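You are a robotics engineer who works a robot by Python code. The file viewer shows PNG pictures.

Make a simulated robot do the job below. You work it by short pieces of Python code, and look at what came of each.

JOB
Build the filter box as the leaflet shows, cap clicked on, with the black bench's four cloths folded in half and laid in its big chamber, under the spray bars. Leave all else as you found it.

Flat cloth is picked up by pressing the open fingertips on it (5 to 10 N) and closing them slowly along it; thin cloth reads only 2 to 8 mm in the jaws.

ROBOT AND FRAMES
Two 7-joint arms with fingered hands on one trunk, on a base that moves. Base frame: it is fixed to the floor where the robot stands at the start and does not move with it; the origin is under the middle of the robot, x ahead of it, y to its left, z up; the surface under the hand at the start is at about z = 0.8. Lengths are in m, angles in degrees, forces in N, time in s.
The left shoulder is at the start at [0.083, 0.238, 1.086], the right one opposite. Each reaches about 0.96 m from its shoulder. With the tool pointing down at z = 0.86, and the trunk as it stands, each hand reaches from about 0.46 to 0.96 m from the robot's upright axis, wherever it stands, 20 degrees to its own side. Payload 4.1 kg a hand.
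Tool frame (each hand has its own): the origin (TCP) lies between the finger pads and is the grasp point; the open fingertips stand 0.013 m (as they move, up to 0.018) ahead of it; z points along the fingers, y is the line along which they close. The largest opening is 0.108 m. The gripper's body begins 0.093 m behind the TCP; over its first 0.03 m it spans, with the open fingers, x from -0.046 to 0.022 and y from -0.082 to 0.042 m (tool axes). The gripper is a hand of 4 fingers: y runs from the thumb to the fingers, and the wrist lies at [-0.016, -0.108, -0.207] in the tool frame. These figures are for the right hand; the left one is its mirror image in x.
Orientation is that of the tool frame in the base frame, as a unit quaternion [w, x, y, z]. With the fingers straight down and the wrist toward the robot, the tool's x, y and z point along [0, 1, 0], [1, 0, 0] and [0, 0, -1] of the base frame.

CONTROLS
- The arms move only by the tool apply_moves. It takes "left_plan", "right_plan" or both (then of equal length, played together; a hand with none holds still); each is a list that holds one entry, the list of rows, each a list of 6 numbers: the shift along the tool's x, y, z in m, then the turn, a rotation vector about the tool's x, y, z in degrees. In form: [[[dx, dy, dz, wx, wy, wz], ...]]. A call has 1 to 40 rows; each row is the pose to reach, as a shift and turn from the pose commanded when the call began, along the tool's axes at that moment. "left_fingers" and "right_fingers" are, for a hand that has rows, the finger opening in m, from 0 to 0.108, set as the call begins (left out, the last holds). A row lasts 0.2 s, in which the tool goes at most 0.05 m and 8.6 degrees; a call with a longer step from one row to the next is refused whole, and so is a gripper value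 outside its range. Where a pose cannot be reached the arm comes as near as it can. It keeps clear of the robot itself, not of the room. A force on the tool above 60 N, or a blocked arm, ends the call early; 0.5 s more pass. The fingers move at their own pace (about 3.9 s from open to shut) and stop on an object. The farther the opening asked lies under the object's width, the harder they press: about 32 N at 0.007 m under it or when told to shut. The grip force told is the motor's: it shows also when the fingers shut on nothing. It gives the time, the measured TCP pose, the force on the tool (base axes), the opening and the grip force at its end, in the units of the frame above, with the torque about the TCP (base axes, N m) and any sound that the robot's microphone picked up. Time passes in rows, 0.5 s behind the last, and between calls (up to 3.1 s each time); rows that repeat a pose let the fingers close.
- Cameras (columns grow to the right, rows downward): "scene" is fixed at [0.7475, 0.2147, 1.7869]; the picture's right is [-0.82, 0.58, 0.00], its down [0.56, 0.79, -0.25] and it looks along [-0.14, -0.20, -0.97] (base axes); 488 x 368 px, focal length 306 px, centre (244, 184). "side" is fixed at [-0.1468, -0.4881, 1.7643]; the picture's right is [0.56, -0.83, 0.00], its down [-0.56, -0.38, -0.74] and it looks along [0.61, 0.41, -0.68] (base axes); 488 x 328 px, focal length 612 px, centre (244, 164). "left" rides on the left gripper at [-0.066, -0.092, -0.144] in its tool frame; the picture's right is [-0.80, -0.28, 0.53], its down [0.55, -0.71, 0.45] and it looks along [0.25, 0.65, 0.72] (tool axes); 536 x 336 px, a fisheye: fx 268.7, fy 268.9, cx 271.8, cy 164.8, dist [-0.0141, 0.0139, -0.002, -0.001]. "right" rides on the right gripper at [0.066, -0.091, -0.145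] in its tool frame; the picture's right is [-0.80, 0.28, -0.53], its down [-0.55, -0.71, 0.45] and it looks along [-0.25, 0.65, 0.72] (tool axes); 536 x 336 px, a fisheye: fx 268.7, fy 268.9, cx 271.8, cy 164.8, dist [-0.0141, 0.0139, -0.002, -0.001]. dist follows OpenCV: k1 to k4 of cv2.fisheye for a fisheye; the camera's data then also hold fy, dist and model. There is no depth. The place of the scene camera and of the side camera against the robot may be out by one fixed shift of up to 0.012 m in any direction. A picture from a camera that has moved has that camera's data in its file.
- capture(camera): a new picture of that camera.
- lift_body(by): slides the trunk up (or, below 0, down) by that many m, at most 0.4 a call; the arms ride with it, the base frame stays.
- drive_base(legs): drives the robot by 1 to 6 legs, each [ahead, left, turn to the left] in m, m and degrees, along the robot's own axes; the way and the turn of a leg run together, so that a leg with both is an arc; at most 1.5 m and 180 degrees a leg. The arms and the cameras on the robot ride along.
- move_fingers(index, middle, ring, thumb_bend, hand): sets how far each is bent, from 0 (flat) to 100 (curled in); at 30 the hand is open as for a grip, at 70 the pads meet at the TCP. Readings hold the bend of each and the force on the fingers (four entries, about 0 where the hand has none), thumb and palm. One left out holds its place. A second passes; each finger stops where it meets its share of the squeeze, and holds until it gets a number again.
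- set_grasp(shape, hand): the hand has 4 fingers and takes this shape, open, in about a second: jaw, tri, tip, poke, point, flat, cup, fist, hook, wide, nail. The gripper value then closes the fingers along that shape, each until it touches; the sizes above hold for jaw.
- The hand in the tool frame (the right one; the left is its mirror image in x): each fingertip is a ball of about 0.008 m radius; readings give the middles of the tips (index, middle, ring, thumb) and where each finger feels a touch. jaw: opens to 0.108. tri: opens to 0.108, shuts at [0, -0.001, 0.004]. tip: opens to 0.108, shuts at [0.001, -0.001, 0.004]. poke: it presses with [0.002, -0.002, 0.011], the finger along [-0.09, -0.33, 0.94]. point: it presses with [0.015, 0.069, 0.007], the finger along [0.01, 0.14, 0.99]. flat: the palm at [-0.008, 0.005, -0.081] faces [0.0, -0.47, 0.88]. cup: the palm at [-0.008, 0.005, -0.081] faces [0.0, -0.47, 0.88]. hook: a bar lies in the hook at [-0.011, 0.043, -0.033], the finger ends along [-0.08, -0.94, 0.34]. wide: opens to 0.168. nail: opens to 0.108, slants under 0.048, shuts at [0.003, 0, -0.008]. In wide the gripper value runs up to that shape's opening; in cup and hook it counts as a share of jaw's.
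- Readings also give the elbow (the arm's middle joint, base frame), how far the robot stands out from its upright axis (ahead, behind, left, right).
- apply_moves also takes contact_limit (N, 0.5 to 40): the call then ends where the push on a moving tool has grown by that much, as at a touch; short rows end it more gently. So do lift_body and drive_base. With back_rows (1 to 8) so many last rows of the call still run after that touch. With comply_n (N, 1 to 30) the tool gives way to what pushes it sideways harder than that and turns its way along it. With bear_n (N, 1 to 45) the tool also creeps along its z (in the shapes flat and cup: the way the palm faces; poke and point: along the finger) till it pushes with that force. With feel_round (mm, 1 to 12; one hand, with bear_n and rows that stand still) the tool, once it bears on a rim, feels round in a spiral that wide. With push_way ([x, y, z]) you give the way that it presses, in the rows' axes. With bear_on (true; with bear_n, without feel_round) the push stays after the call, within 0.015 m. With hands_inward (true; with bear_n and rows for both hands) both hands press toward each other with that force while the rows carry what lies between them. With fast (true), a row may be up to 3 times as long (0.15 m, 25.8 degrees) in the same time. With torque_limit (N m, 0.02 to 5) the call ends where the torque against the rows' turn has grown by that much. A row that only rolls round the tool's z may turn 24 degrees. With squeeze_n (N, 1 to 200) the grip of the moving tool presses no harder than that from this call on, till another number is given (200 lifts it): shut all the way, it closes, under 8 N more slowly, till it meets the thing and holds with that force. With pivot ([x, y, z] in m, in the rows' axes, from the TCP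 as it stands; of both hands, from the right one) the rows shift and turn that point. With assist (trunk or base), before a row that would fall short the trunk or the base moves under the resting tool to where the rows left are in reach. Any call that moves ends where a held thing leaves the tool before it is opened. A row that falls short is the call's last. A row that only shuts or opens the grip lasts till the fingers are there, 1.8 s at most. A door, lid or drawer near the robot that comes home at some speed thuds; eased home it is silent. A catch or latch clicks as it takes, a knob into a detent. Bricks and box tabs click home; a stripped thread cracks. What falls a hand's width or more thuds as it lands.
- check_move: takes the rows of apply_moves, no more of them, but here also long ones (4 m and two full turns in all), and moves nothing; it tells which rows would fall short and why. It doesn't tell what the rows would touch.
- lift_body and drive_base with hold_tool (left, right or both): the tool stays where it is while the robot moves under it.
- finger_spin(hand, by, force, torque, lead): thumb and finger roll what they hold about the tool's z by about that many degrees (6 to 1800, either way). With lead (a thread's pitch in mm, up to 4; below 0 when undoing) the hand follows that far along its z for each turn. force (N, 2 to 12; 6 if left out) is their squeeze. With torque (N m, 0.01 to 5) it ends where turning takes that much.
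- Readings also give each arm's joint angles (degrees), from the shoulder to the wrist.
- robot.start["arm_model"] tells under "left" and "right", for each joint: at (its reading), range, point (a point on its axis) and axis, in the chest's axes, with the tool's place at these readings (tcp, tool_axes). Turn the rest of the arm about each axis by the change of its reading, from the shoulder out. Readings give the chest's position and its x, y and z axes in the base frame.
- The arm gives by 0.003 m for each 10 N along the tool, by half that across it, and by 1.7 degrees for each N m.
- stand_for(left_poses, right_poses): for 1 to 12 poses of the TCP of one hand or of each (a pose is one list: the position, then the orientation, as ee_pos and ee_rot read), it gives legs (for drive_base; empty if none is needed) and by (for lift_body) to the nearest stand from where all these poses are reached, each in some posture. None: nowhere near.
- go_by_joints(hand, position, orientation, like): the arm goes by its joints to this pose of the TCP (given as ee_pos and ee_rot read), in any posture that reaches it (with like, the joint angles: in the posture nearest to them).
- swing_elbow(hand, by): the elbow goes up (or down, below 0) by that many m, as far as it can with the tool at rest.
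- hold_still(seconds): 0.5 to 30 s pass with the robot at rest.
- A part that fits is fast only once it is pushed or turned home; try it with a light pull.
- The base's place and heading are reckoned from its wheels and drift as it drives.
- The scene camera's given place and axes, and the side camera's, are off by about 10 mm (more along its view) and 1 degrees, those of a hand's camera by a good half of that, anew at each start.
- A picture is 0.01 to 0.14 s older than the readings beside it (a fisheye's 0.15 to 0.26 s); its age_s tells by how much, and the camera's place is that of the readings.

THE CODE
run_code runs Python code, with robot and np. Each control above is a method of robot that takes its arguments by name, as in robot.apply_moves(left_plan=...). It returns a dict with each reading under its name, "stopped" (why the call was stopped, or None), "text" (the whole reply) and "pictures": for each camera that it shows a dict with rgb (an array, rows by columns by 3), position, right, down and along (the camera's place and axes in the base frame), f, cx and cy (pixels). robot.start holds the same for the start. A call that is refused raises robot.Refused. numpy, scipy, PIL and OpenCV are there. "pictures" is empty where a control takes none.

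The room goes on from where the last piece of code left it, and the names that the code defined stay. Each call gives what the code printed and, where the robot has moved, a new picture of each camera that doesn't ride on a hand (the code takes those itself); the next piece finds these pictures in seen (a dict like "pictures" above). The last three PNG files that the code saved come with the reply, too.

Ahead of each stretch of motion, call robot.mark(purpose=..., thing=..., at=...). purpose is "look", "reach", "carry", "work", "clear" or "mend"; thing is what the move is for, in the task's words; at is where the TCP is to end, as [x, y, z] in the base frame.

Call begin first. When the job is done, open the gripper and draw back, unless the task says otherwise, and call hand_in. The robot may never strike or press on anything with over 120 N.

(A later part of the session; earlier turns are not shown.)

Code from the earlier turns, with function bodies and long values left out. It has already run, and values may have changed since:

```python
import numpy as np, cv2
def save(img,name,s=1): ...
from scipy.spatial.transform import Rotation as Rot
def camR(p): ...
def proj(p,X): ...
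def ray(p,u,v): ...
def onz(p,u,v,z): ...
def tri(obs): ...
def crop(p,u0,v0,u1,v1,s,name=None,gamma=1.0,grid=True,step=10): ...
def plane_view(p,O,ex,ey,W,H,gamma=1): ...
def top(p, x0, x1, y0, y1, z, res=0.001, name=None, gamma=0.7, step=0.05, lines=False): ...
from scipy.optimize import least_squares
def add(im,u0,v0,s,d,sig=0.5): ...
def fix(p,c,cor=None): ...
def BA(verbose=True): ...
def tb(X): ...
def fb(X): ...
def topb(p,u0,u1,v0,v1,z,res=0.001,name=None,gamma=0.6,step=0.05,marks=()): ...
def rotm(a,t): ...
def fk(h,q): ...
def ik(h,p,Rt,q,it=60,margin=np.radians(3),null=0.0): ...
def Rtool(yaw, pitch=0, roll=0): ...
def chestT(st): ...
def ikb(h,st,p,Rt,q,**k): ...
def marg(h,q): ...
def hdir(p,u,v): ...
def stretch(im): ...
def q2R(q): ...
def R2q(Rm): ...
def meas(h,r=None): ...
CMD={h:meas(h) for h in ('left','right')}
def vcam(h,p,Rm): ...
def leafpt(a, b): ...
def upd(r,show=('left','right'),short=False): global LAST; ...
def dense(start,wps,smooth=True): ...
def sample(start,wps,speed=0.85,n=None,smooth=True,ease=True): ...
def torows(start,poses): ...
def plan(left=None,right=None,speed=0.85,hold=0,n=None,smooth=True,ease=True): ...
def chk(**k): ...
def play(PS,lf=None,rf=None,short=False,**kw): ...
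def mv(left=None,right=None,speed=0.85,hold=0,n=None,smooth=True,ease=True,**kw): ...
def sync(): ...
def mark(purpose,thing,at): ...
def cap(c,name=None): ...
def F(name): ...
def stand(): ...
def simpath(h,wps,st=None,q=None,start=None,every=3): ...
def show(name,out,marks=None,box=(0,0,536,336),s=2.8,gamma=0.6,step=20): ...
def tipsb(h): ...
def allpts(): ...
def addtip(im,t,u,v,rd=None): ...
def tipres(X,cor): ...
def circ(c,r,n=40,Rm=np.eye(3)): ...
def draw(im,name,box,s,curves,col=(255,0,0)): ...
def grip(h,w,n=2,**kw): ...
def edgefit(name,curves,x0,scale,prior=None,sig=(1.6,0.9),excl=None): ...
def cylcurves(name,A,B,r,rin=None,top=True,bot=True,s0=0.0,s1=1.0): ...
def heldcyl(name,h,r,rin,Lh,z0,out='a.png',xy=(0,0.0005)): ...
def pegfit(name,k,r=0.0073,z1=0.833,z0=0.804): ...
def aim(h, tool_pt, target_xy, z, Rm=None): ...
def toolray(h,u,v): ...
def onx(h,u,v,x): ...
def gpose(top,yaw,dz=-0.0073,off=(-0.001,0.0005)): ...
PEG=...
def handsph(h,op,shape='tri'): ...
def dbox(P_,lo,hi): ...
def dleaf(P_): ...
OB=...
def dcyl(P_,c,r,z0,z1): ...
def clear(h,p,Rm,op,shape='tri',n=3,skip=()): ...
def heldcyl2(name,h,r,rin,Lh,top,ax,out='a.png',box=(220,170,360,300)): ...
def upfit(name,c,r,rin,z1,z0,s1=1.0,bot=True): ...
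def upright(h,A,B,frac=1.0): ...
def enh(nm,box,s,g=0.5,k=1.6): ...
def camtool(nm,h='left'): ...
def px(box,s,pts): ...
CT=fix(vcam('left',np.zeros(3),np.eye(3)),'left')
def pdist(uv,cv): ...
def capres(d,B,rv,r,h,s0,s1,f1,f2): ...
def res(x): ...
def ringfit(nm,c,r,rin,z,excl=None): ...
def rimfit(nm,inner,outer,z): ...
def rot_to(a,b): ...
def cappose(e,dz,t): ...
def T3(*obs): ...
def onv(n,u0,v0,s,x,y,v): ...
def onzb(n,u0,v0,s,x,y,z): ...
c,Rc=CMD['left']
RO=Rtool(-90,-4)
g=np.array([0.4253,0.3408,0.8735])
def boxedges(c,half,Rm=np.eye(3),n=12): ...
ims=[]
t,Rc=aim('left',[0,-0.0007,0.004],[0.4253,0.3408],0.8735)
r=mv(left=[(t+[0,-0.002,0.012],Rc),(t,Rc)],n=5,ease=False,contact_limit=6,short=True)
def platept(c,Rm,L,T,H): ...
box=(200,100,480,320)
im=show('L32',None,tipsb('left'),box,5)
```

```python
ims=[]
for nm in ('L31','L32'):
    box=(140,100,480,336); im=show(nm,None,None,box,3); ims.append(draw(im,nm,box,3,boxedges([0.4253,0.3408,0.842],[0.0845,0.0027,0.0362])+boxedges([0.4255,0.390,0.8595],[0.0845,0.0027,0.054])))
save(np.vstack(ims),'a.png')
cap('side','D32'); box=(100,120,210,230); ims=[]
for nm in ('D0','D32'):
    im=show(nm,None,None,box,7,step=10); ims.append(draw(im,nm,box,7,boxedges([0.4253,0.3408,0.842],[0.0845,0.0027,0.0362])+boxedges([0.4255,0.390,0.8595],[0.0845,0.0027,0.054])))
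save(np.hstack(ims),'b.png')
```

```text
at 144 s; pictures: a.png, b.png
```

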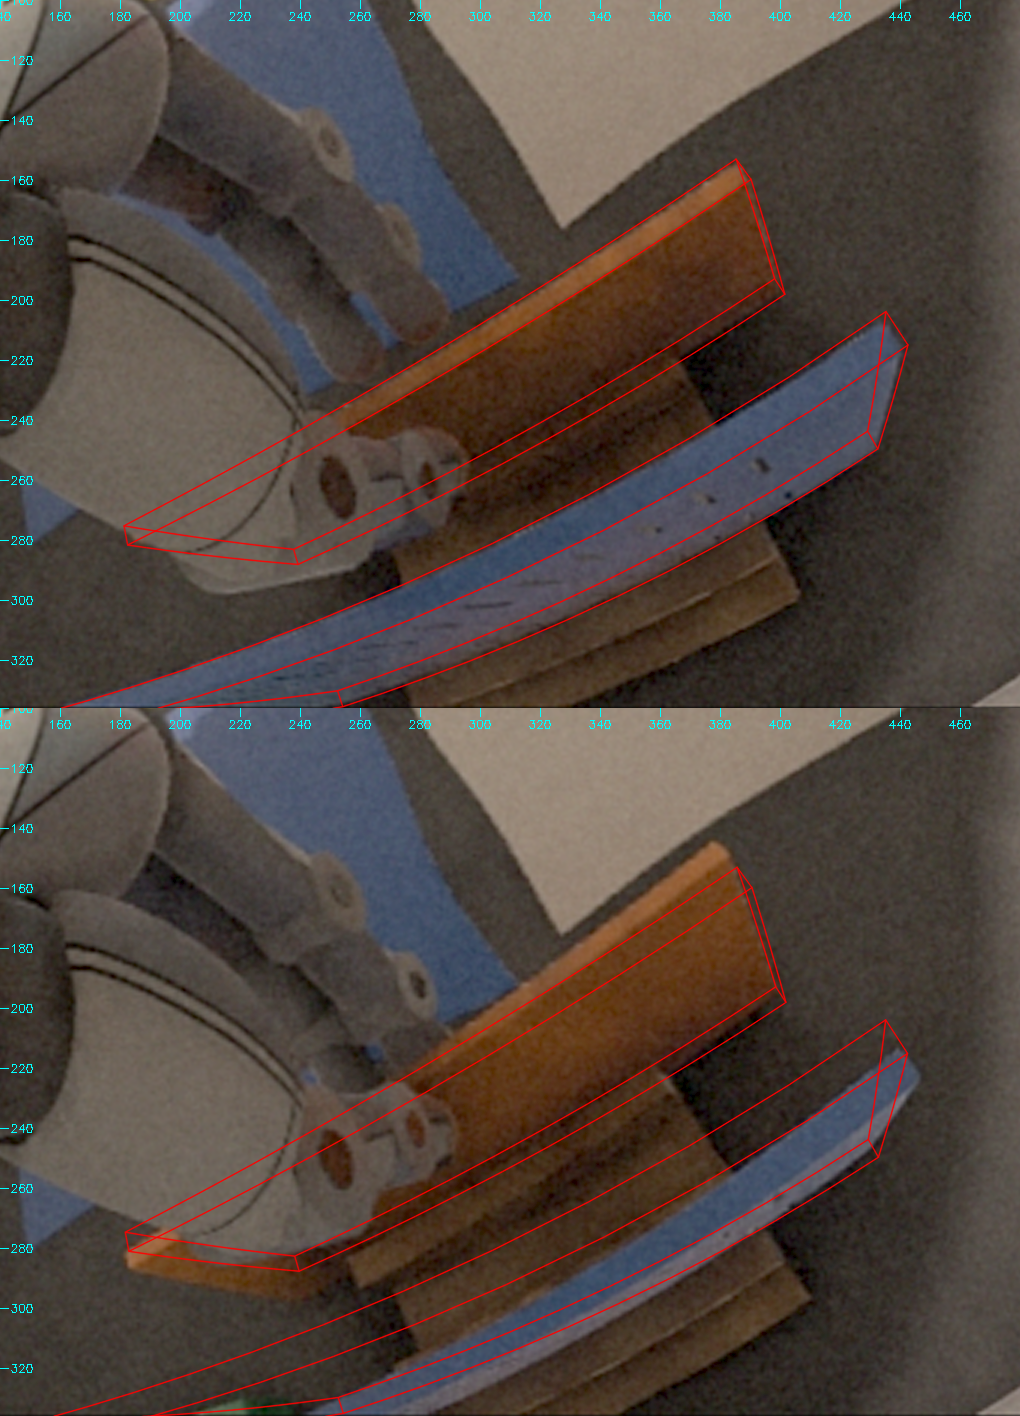

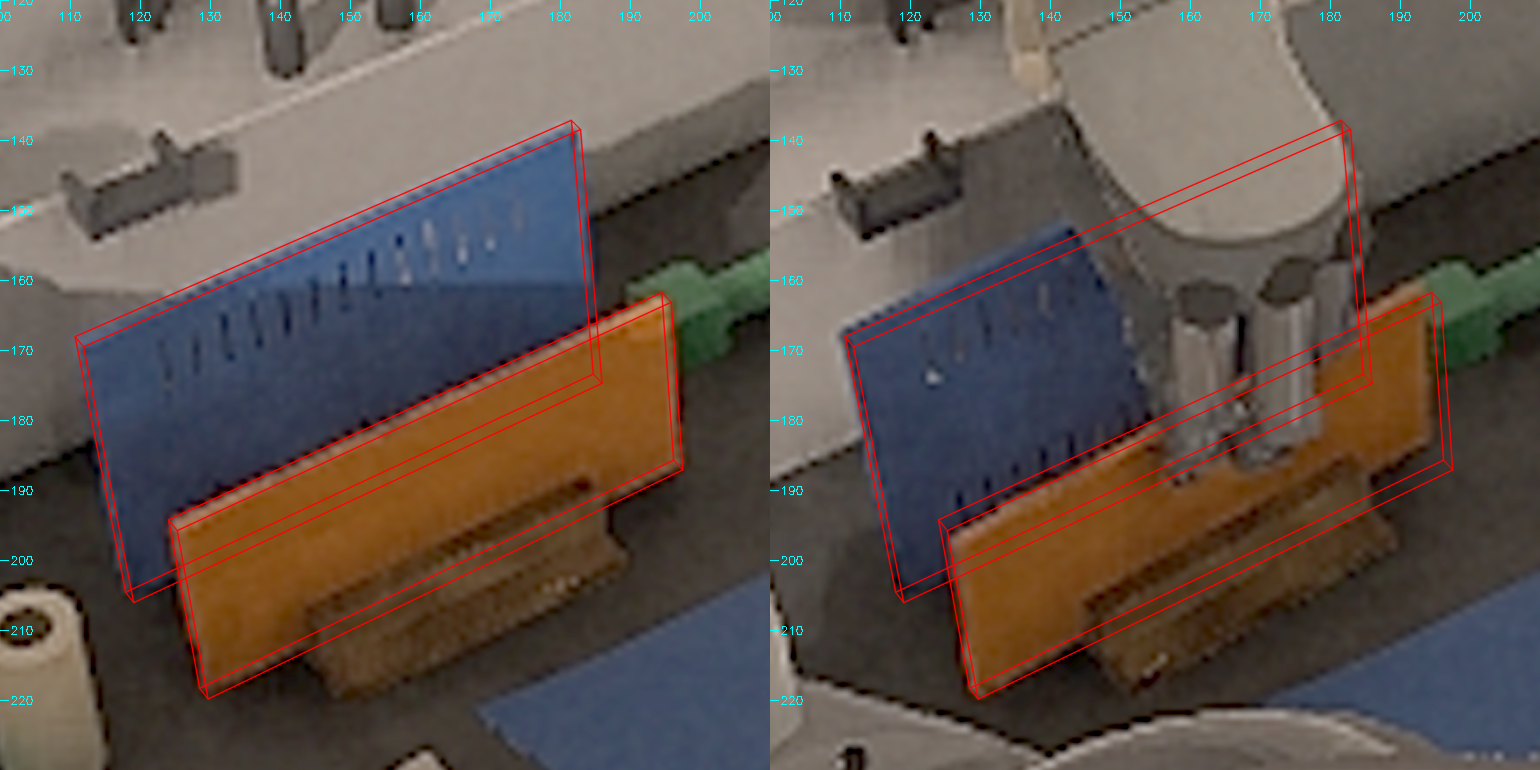

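```python
LP,TP=0.169,0.0054
def platefit(d,H,x0,prior=None,cam=None):
    # plate frame = tool-like: x along, y normal, z down; origin at top centre.  d: list of (kind, spec, pixels)
    cam=cam or CT
    def pt(x,s): return x[:3]+Rot.from_rotvec(x[3:6]).as_matrix()@np.array([s[0]*LP/2,s[1]*TP/2,s[2]*H])
    def f(x):
        r=[]
        for a,b,uv in d:
            uv=np.array(uv,float).reshape(-1,2)
            if b is None: r.append((proj(cam,fb(pt(x,a)))-uv[0]))
            else:
                A,B=pt(x,a),pt(x,b); r.append(pdist(uv,proj(cam,fb(A+np.linspace(-0.1,1.1,30)[:,None]*(B-A)))))
        r=np.concatenate(r)/0.5
        return np.r_[r,prior(x)] if prior else r
    s=least_squares(f,x0,x_scale=[0.001]*3+[0.02]*3); sd=np.sqrt(np.diag(np.linalg.inv(s.jac.T@s.jac)))
    print('rms %.2f'%np.sqrt(np.mean(s.fun**2)),'origin',s.x[:3].round(4),'rot',np.degrees(s.x[3:]).round(2),'sd',sd[:3].round(4),np.degrees(sd[3:]).round(2))
    return s.x
b=(200,100)
d=[((-1,1,0),None,px(b,5,[(886,222)])),((-1,-1,0),None,px(b,5,[(917,246)])),((-1,-1,1),None,px(b,5,[(990,490)])),((1,-1,1),None,px(b,5,[(208,987)])),((1,-1,0),None,px((140,100),3,[(129,561)])),
   ((-1,1,0),(1,1,0),px(b,5,[(700,363),(560,458),(450,527)])),((-1,-1,0),(-1,-1,1),px(b,5,[(940,310),(965,400)]))]
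HO=0.0725
p,Rm=meas('left'); o0=Rm.T@(np.array([0.4253,0.3408,0.8783])-p); print(o0)
xo=platefit(d,HO,np.r_[o0,0,0,0],lambda x:[(x[2]-o0[2])/0.0007])
Rp=Rm@Rot.from_rotvec(xo[3:]).as_matrix(); print(p+Rm@xo[:3],'\n',Rp.round(3))
```

```text
[-0.00020548 -0.00194133 -0.00498195]
rms 1.84 origin [-0.0017  0.0003 -0.0045] rot [ 1.43  1.71 -4.89] sd [0.0003 0.0003 0.0004] [0.32 0.3  0.22]
[0.42385092 0.33859659 0.87767339] 
 [[ 0.996  0.088  0.021]
 [ 0.086 -0.992  0.092]
 [ 0.029 -0.09  -0.996]]
at 144 s; pictures: none, as the robot has not moved
```

```python
def platepose(x,H,bottom,yaw,tilt=0,lean=0,h='left'):
    # tool command that puts the plate's bottom centre at `bottom`; yaw as for the tool; tilt>0 lowers the -x end
    Rp=Rtool(yaw,lean)@Rot.from_euler('y',tilt,degrees=True).as_matrix(); Rt=Rp@Rot.from_rotvec(x[3:]).as_matrix().T
    return np.asarray(bottom)-Rp@[0,0,H]-Rt@x[:3],Rt
mark('carry','orange plate',[0.5825,0.5556,0.892])
PS=[platepose(xo,HO,[0.4252,0.343,0.8068],-87,0.8,-2.5),platepose(xo,HO,[0.4252,0.3415,0.809],-88.5,0,-0.8)]+[platepose(xo,HO,[0.4252,0.341,z],-89,0,-0.5) for z in (0.814,0.821,0.83,0.842)]
print([q[0].round(4) for q in PS])
r=play({'left':PS})
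cap('left','L33'); cap('side','D33')
box=(140,100,480,336); show('L33','a.png',None,box,4.4)
box=(100,120,210,230); im=show('D33',None,None,box,7,step=10); save(draw(im,'D33',box,7,boxedges([0.4255,0.390,0.8595],[0.0845,0.0027,0.054])),'b.png')
```

```text
[array([0.4259, 0.3401, 0.8747]), array([0.4268, 0.3406, 0.877 ]), array([0.4267, 0.3405, 0.882 ]), array([0.4267, 0.3405, 0.889 ]), array([0.4267, 0.3405, 0.898 ]), array([0.4267, 0.3405, 0.91  ])]
t 145.9 stopped: None
  TEXT: left joints allow a turn about the tool's z of: [150.0, -130.0]
  left p [0.4256 0.3407 0.9099] yaw -94.1 z [-0.039 -0.024 -0.999] F [-0.5 -0.5 -1.5] T [ 0.03 -0.23 -0.02] open 0.0 grip 32.3 [15.7, 15.7, 0.0, 0.0, 31.4, 0.1]
    q [37.1, 44.7, -33.9, 109.4, 95.4, -89.9, -57.2] elbow [0.128 0.55  1.064] tips [[-0.0095, 0.0058, 0.0035], [0.0089, 0.005, 0.0042], [0.0274, -0.0038, -0.0709], [-0.0011, -0.0089, 0.0021]] chest z 1.2618
at 146 s; pictures: scene, side, a.png, b.png
```

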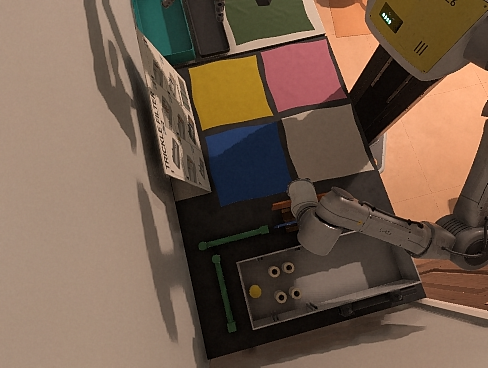

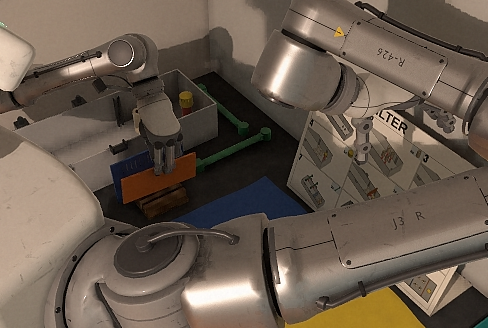

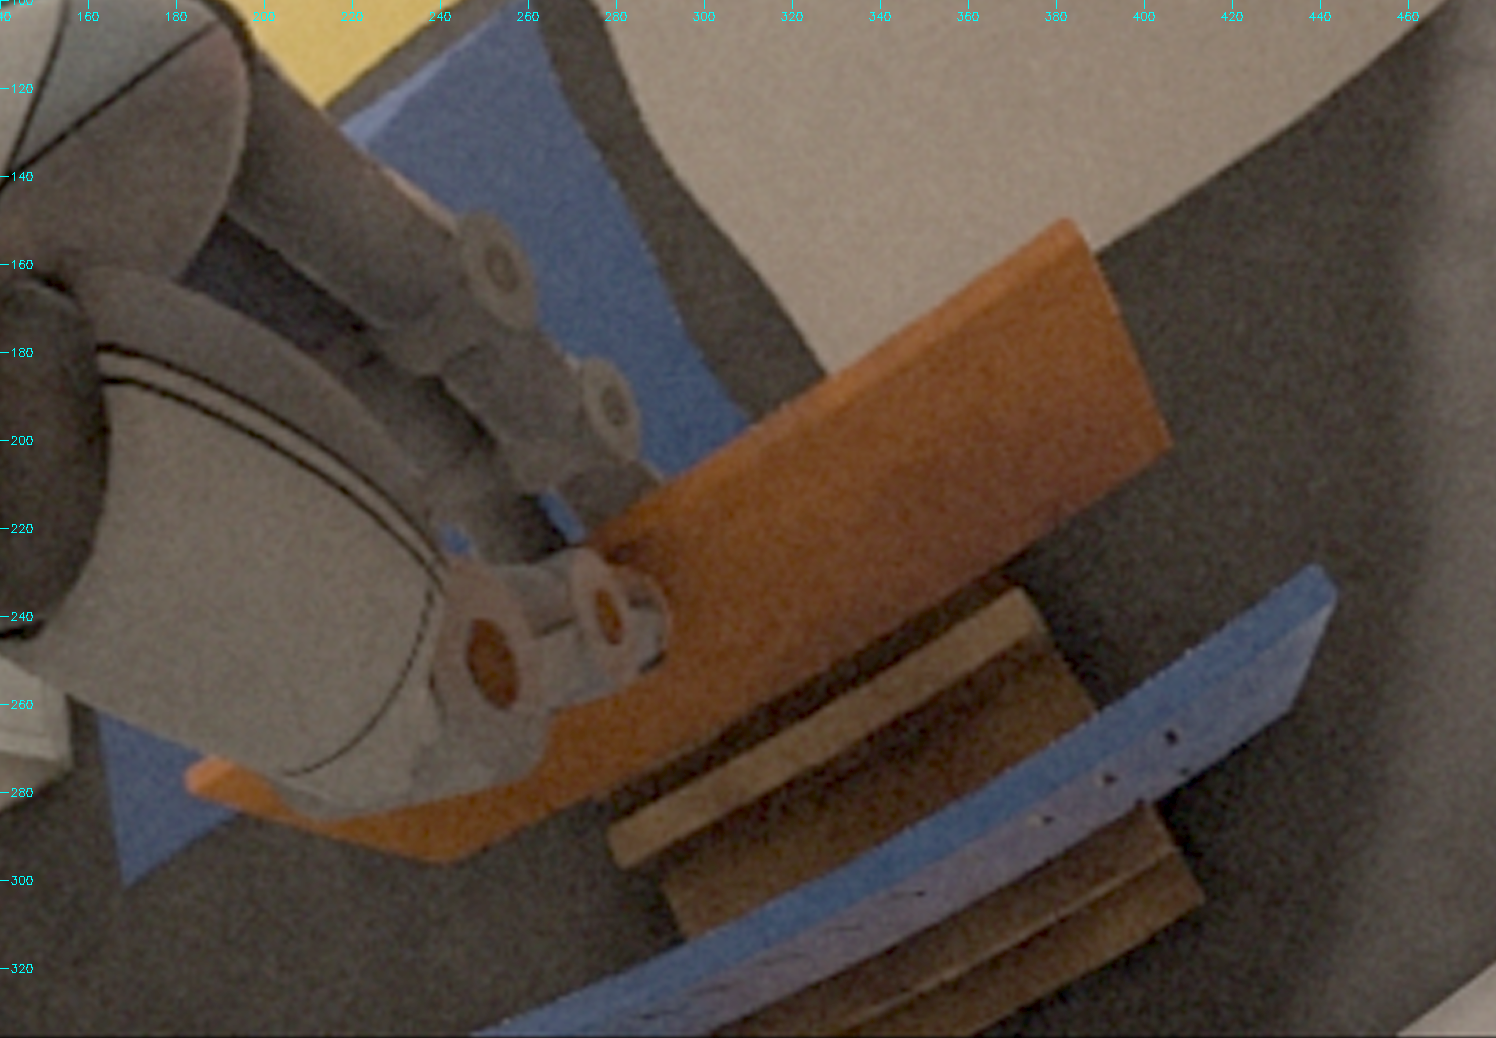

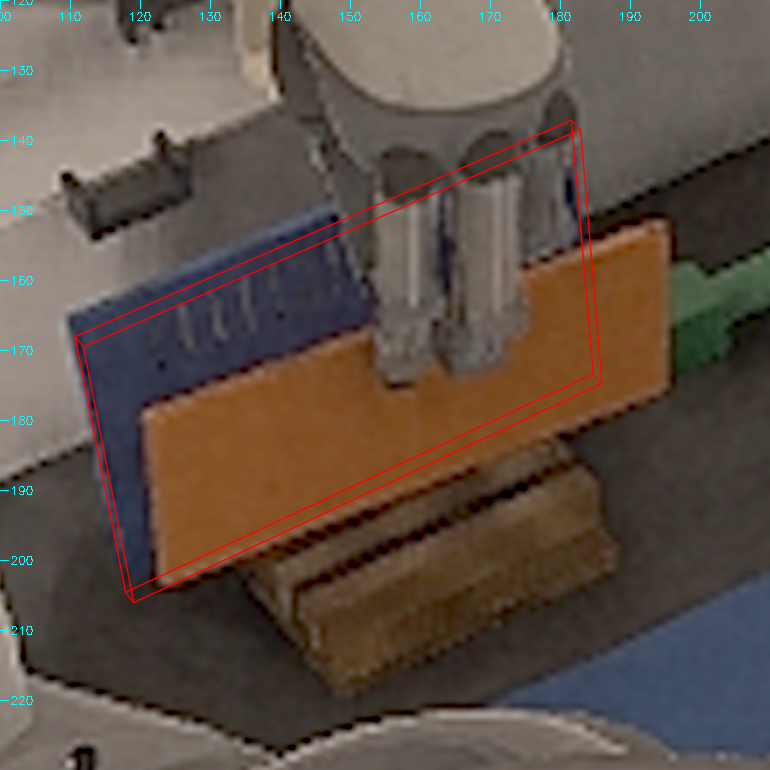

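```python
b=(140,100); s=4.4
d=[((-1,1,0),None,px(b,s,[(1066,216)])),((-1,-1,1),None,px(b,s,[(1172,444)])),((1,-1,1),None,px(b,s,[(452,865)])),((1,-1,0),None,px(b,s,[(189,793)])),
   ((-1,1,0),(1,1,0),px(b,s,[(950,292),(830,374),(670,478)])),((-1,-1,0),(-1,-1,1),px(b,s,[(1100,268),(1135,355)])),((-1,-1,1),(1,-1,1),px(b,s,[(1020,549),(800,686),(600,793)]))]
xo=platefit(d,HO,xo,lambda x:[(x[2]-o0[2])/0.0007])
SLOTA=np.array([0.5825,0.5556])
wp=[platepose(xo,HO,[0.4255,0.341,0.915],-89),platepose(xo,HO,[0.44,0.365,0.935],-80),platepose(xo,HO,[0.565,0.535,0.938],-8),platepose(xo,HO,[SLOTA[0],SLOTA[1],0.915],0)]
mv(left=wp,speed=0.7,hold=1)
cap('left','L34'); cap('side','D34'); cap('scene','S34')
def plateworld(x,H,h='left'):
    p,Rm=meas(h); Rp=Rm@Rot.from_rotvec(x[3:]).as_matrix(); return boxedges(p+Rm@x[:3]+Rp@[0,0,H/2],[LP/2,TP/2,H/2],Rp)
def rim(): 
    return [np.linspace(a,b_,40) for a,b_ in (([0.2,0.4697,0.9005],[0.645,0.4697,0.9005]),([0.2,0.466,0.9005],[0.649,0.466,0.9005]),([0.2,0.6413,0.9005],[0.645,0.6413,0.9005]),([0.645,0.4697,0.9005],[0.645,0.6413,0.9005]))]
box=(140,100,480,336); im=show('L34',None,None,box,4.4); save(im,'c.png'); save(draw(draw(im,'L34',box,4.4,plateworld(xo,HO)),'L34',box,4.4,rim(),(0,255,0)),'a.png')
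box=(130,40,230,140); im=show('D34',None,None,box,9,step=10); save(draw(draw(im,'D34',box,9,plateworld(xo,HO)),'D34',box,9,rim(),(0,255,0)),'b.png')
```

```text
rms 1.01 origin [-0.0015 -0.0007 -0.0051] rot [ 3.5  -0.15 -1.14] sd [0.0003 0.0003 0.0004] [0.25 0.3  0.22]
t 150.4 stopped: None
  TEXT: left joints allow a turn about the tool's z of: [90.0, -160.0]
  left p [0.5833 0.558  0.9799] yaw -1.3 z [ 0.055 -0.005 -0.998] F [ 0.7 -0.2 -2.4] T [-0.02 -0.18 -0.03] open 0.0 grip 32.1 [15.5, 14.6, 0.0, 0.0, 30.2, 0.0]
    q [39.3, 46.3, -25.4, 94.7, 51.4, -69.1, 12.4] elbow [0.133 0.56  1.084] tips [[-0.0095, 0.0058, 0.0035], [0.0089, 0.005, 0.0042], [0.0274, -0.0038, -0.0709], [-0.0011, -0.0089, 0.0021]] chest z 1.2621
at 150 s; pictures: scene, side, c.png, a.png, b.png
```

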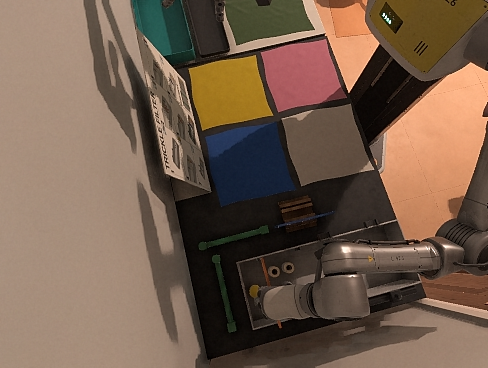

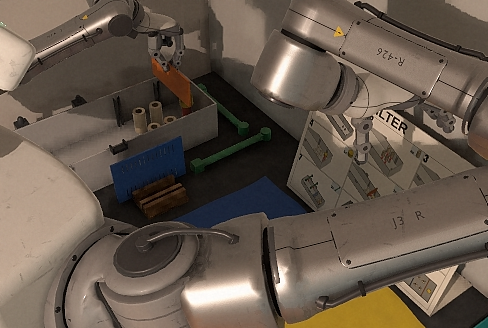

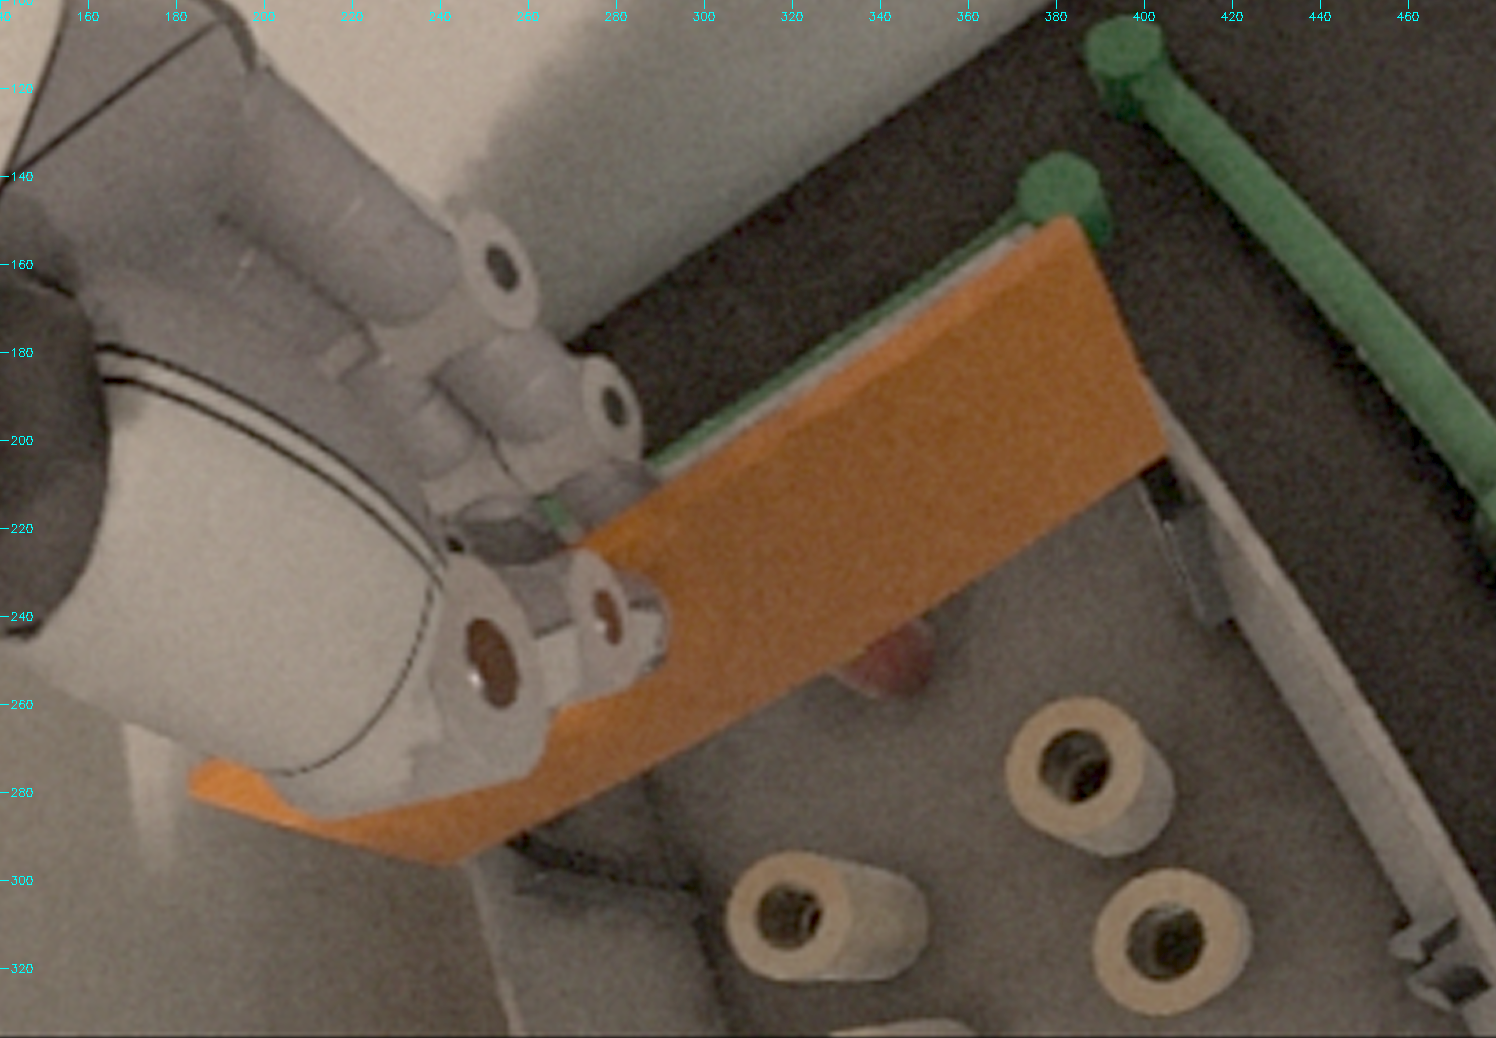

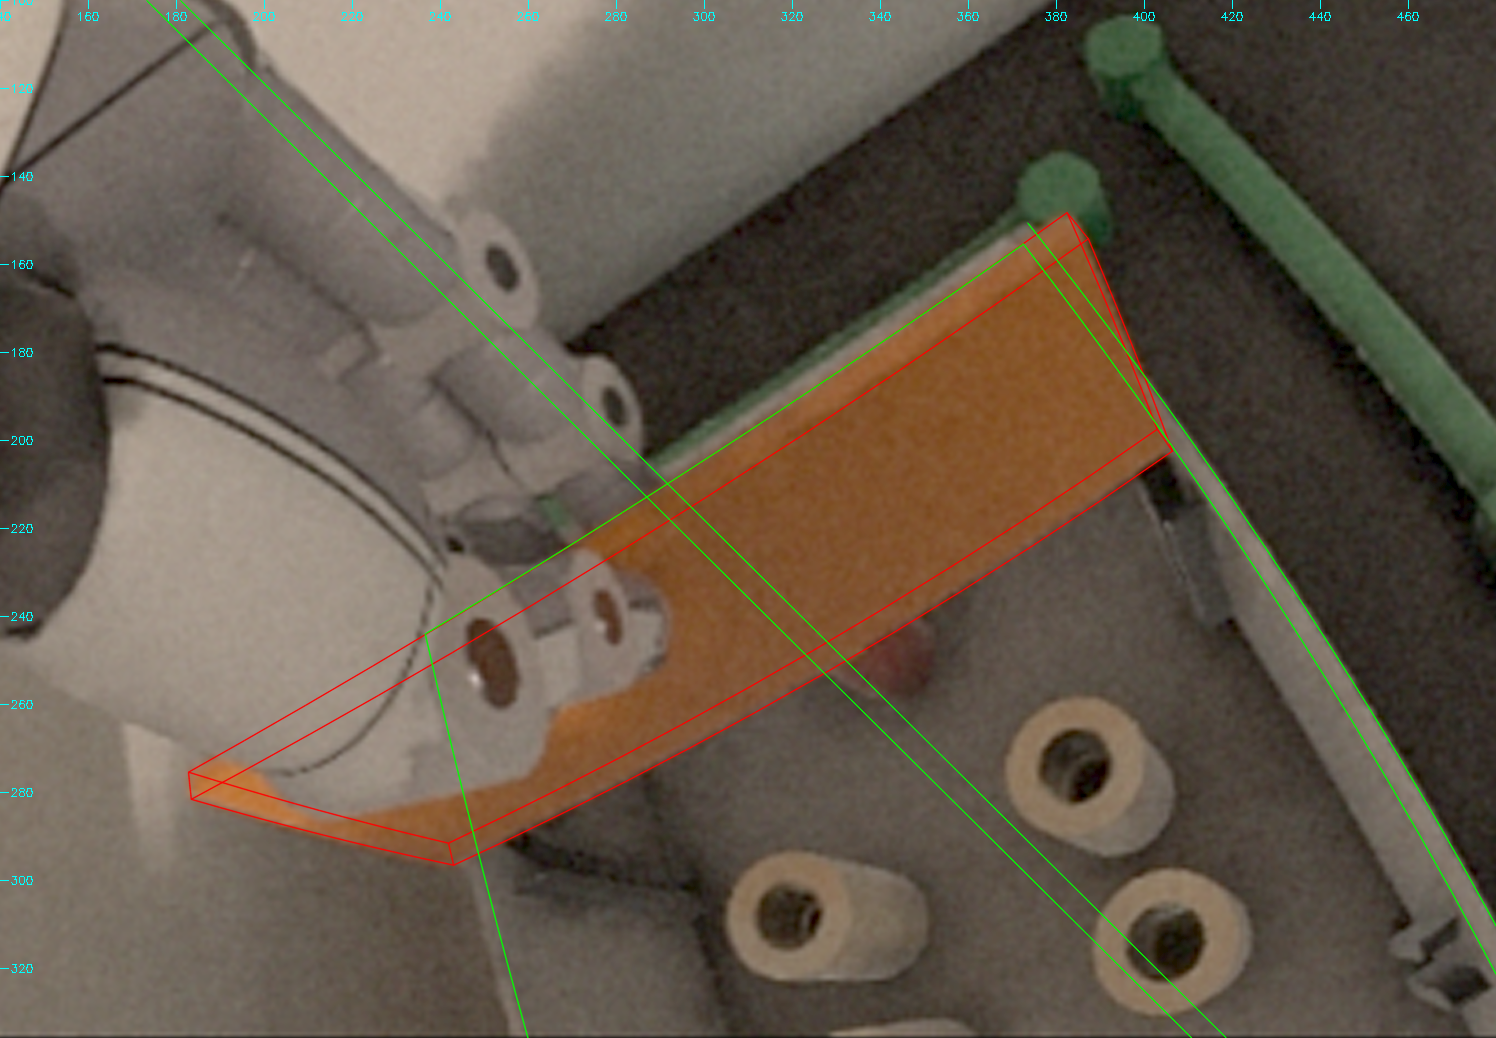

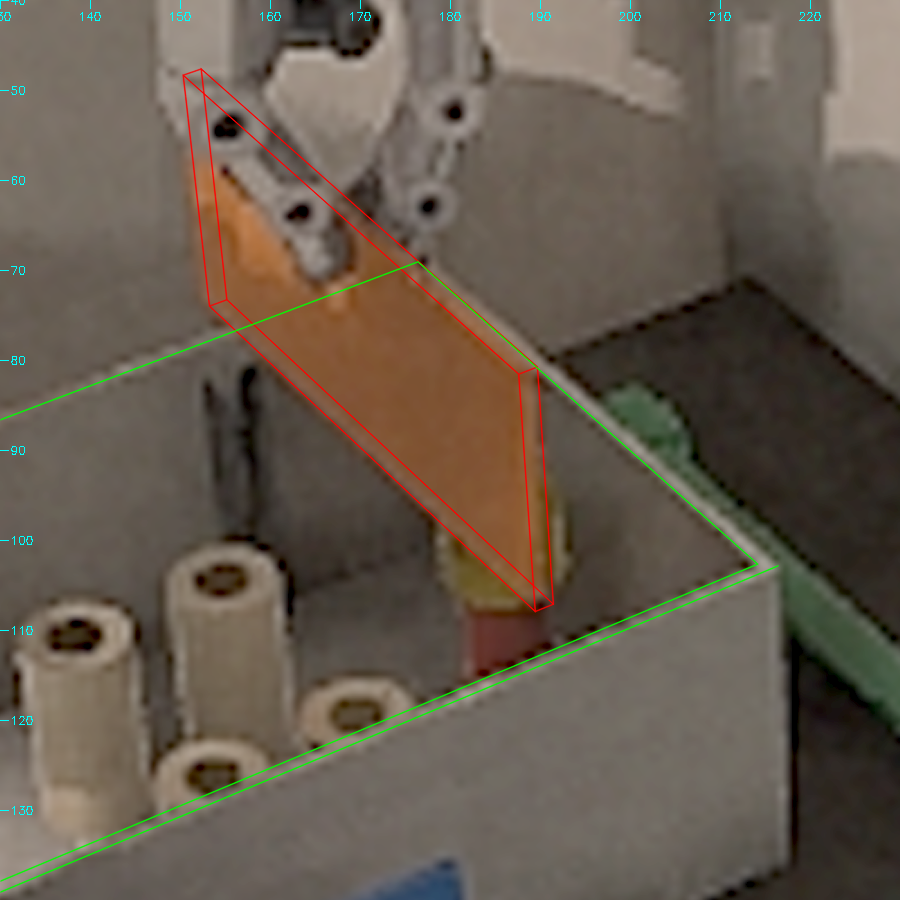

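```python
def insert_seq(x,H,slot,zend,h='left'):
    p,Rn=meas(h); off=p-CMD[h][0]; Q=CMD[h][1]@Rn.T; print('off',off.round(4),np.degrees(Rot.from_matrix(Q).as_rotvec()).round(2))
    seq=[(0.5,0.911,1),(1,0.9065,2),(1,0.9015,2),(0,0.8995,2),(-0.8,0.8985,2),(-0.8,0.8955,1),(-0.5,0.892,0.3),(-0.2,0.888,0)]+[(-0.2,z,0) for z in np.linspace(0.883,zend,int(np.ceil((0.883-zend)/0.005))+1)]
    out=[]
    for e,z,t in seq:
        pp_,Rt=platepose(x,H,[slot[0],slot[1]+e*0.001,z],0,t); out.append((pp_-0.7*off,Rot.from_rotvec(0.7*Rot.from_matrix(Q).as_rotvec()).as_matrix()@Rt))
    return out
PS=insert_seq(xo,HO,SLOTA,0.822)
print(PS[-1][0],clear('left',*PS[-1],0.008))
r=play({'left':PS},contact_limit=7)
cap('left','L35'); cap('side','D35')
box=(140,100,480,336); im=show('L35',None,None,box,4.4); save(draw(im,'L35',box,4.4,plateworld(xo,HO)),'a.png')
```

```text
off [-0.0002  0.0009 -0.0026] [ 0.38 -0.33  0.19]
[0.58367267 0.55620382 0.89126806] [(0.0015, 'cap', 'middle'), (0.0223, 'boxF', 'middle'), (0.0258, 'ring_p3', 'thumb')]
t 156.0 stopped: None
  TEXT: left joints allow a turn about the tool's z of: [80.0, -150.0]
  left p [0.5832 0.5556 0.888 ] yaw -1.2 z [ 0.056  0.002 -0.998] F [ 2.1 -0.3 -1.9] T [ 0.1  -0.16  0.11] open 0.0 grip 32.0 [15.7, 14.8, 0.0, 0.1, 29.3, 0.1]
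    q [34.3, 41.9, -28.4, 88.9, 45.9, -60.3, 9.7] elbow [0.122 0.538 1.045] tips [[-0.0095, 0.0058, 0.0035], [0.0089, 0.005, 0.0042], [0.0274, -0.0038, -0.0709], [-0.0011, -0.0089, 0.0021]] chest z 1.2621
at 156 s; pictures: scene, side, a.png
```

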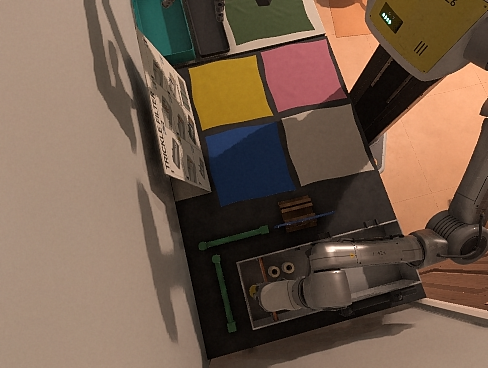

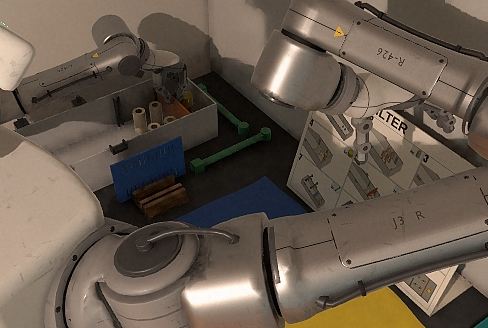

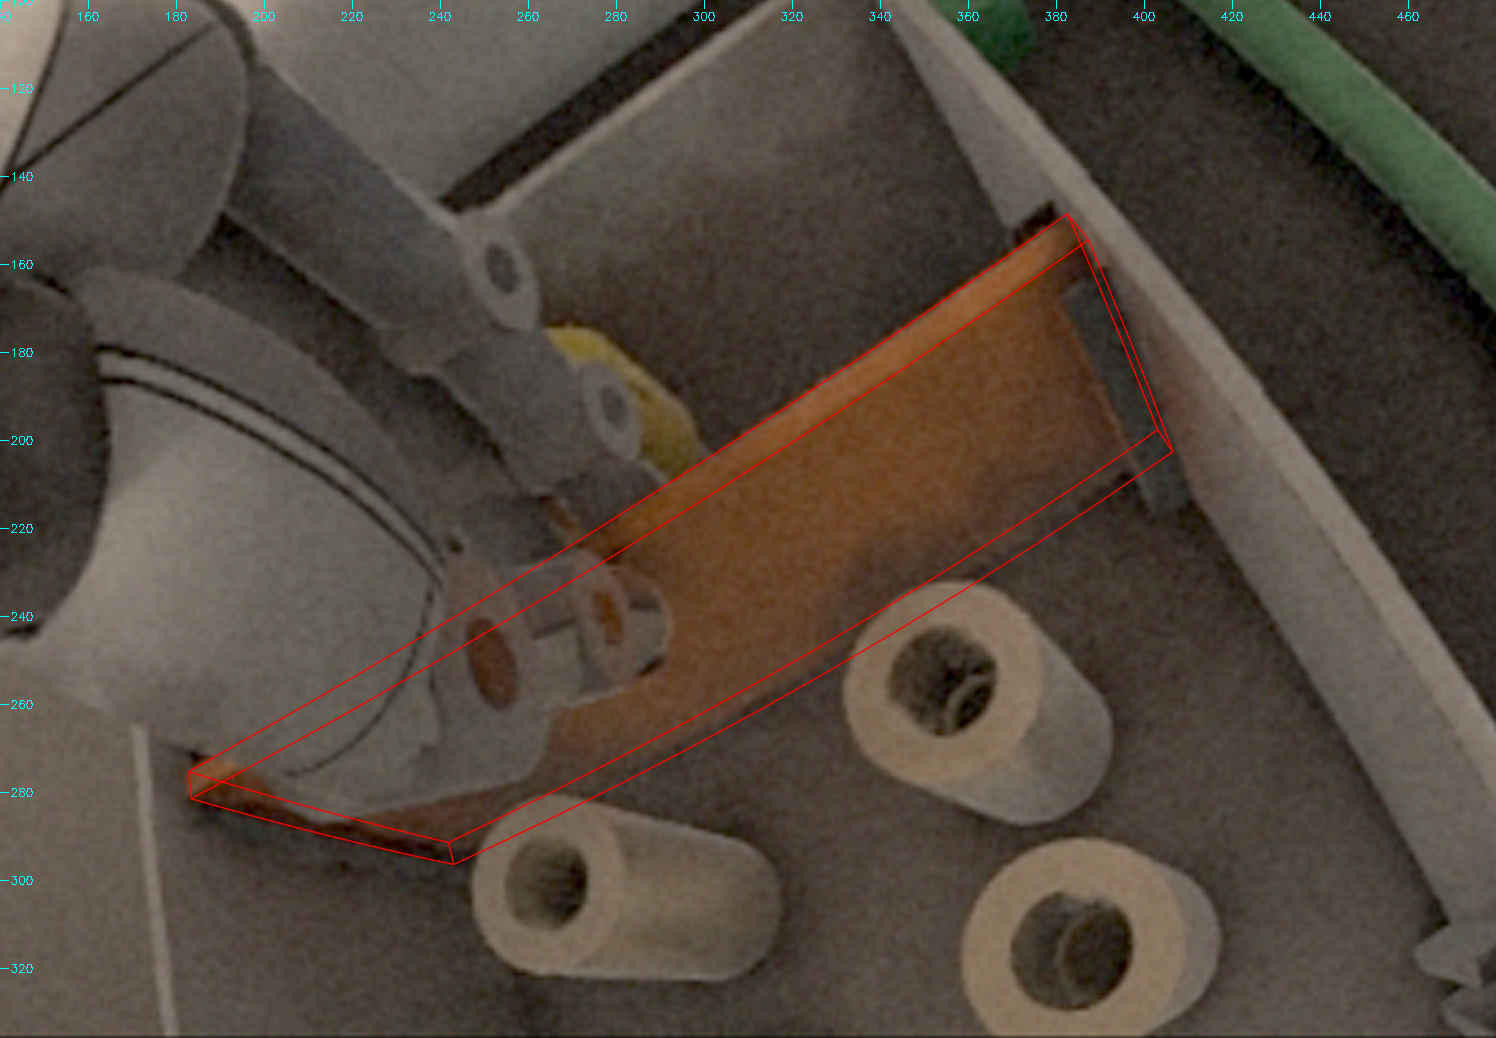

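```python
c,Rc=CMD['left']
mark('clear','orange plate',[c[0],c[1],0.95])
grip('left',0.012,n=1,short=True)
mv(left=[(c+[-0.002,0,0.02],Rc),(c+[-0.01,-0.005,0.06],Rtool(-3))],speed=0.6,lf=0.02,short=True)
cap('left','L36'); cap('side','D36'); cap('scene','S36')
seatO=boxedges([SLOTA[0],SLOTA[1],0.804+HO/2],[TP/2,LP/2,HO/2])
box=(180,100,500,336); im=show('L36',None,None,box,4.4); save(draw(im,'L36',box,4.4,seatO),'a.png')
a=show('D36',None,None,(100,120,210,230),7,step=10); b=show('S36',None,None,(265,185,345,245),10,step=10); save(np.vstack([a[:,:770],b[:,:770]]),'b.png')
```

```text
t 157.5 stopped: None
  TEXT: left joints allow a turn about the tool's z of: [80.0, -150.0]
  left p [0.5828 0.5556 0.8885] yaw -1.2 z [ 0.056  0.002 -0.998] F [ 1.3 -0.1 -0.6] T [ 0.06 -0.02  0.09] open 0.0125 grip 0.1 [0.0, 0.6, 0.0, 0.0, 0.0, 0.1]
t 158.6 stopped: None
  TEXT: left joints allow a turn about the tool's z of: [80.0, -100.0]
  left p [0.5738 0.5513 0.9488] yaw -3.2 z [-0.011 -0.005 -1.   ] F [ 1.5 -0.1 -2. ] T [-0.07 -0.02  0.12] open 0.0186 grip 0.0 [0.0, 0.0, 0.0, 0.1, 0.1, 0.0]
at 159 s; pictures: scene, side, a.png, b.png
```

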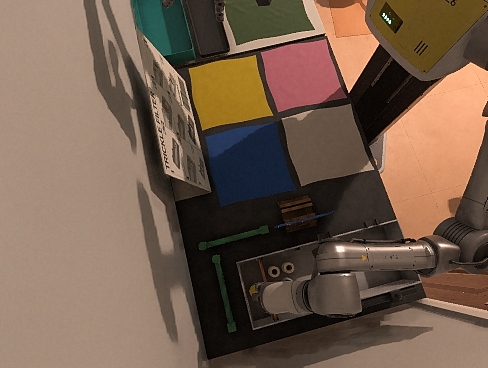

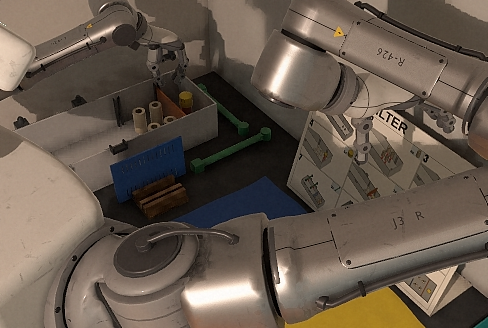

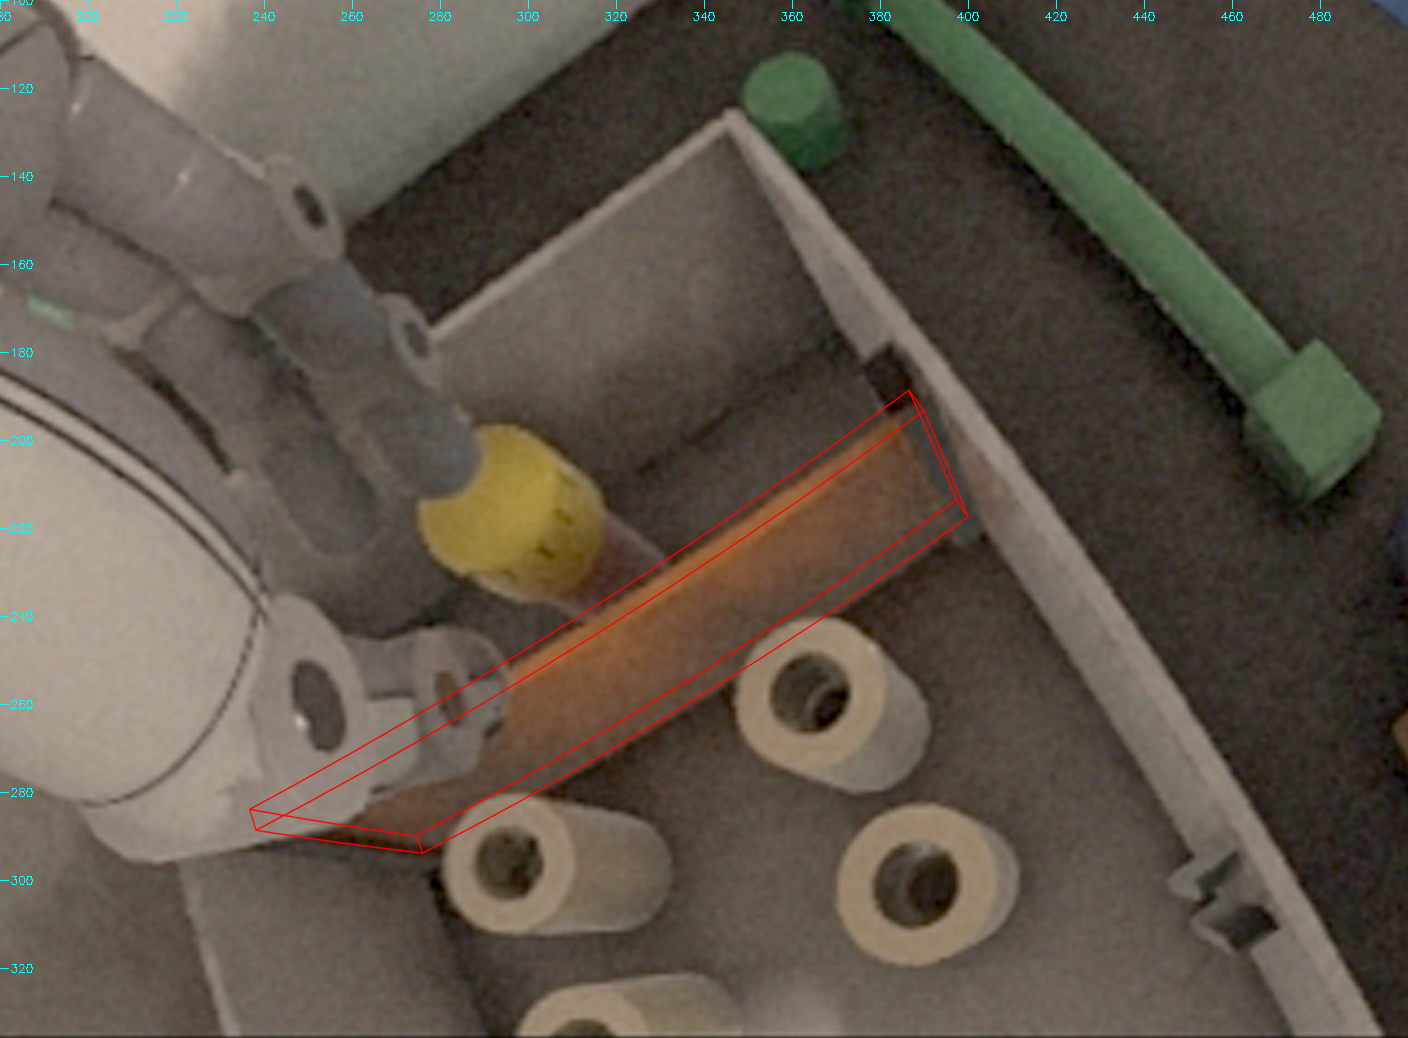

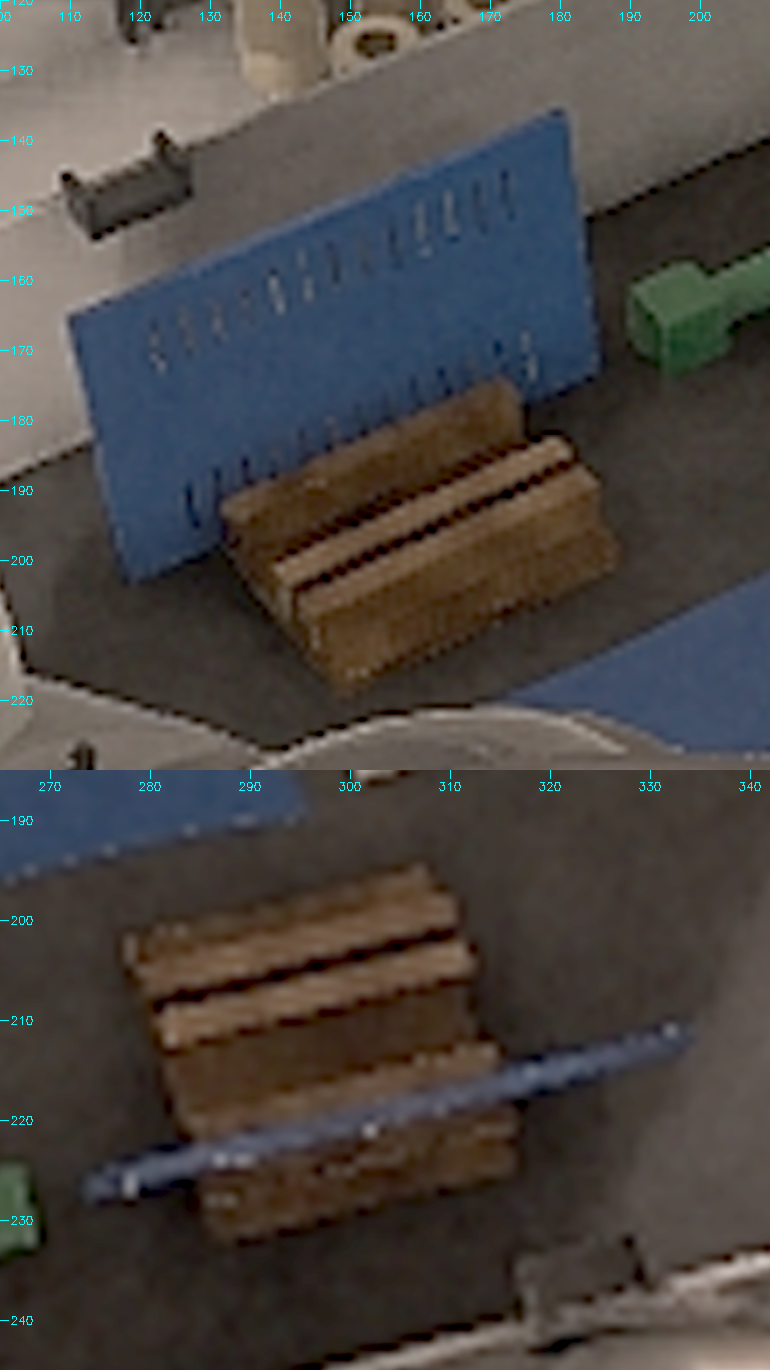

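```python
bn,e1=T3(('D36',100,120,7,70,317),('S36',265,185,10,688,266)); bf,e2=T3(('D36',100,120,7,565,109),('S36',265,185,10,87,419)); print(bn,e1,bf,e2)
print('bottom',onzb('D36',100,120,7,130,582,0.8058),onzb('D36',100,120,7,598,373,0.8058))
print('bottom before',onzb('D0',100,120,7,128,597,0.8058))
print('L33',onzb('L33',140,100,4.4,1326,580,0.9135),onzb('L33',140,100,4.4,1292,708,0.8058),onzb('L33',140,100,4.4,700,935,0.9135))
OB.pop('orange'); OB['orangeIn']=lambda P_:dbox(P_,[0.58,0.47,0.8],[0.585,0.641,0.877])
```

```text
[0.3441 0.401  0.9132] 0.2 [0.5181 0.4016 0.908 ] 2.0
bottom [0.3441 0.3955 0.8058] [0.5114 0.3918 0.8058]
bottom before [0.3406 0.3901 0.8058]
L33 [0.3443 0.402  0.9135] [0.3433 0.3973 0.8058] [0.4289 0.3978 0.9135]
at 159 s; pictures: none, as the robot has not moved
```

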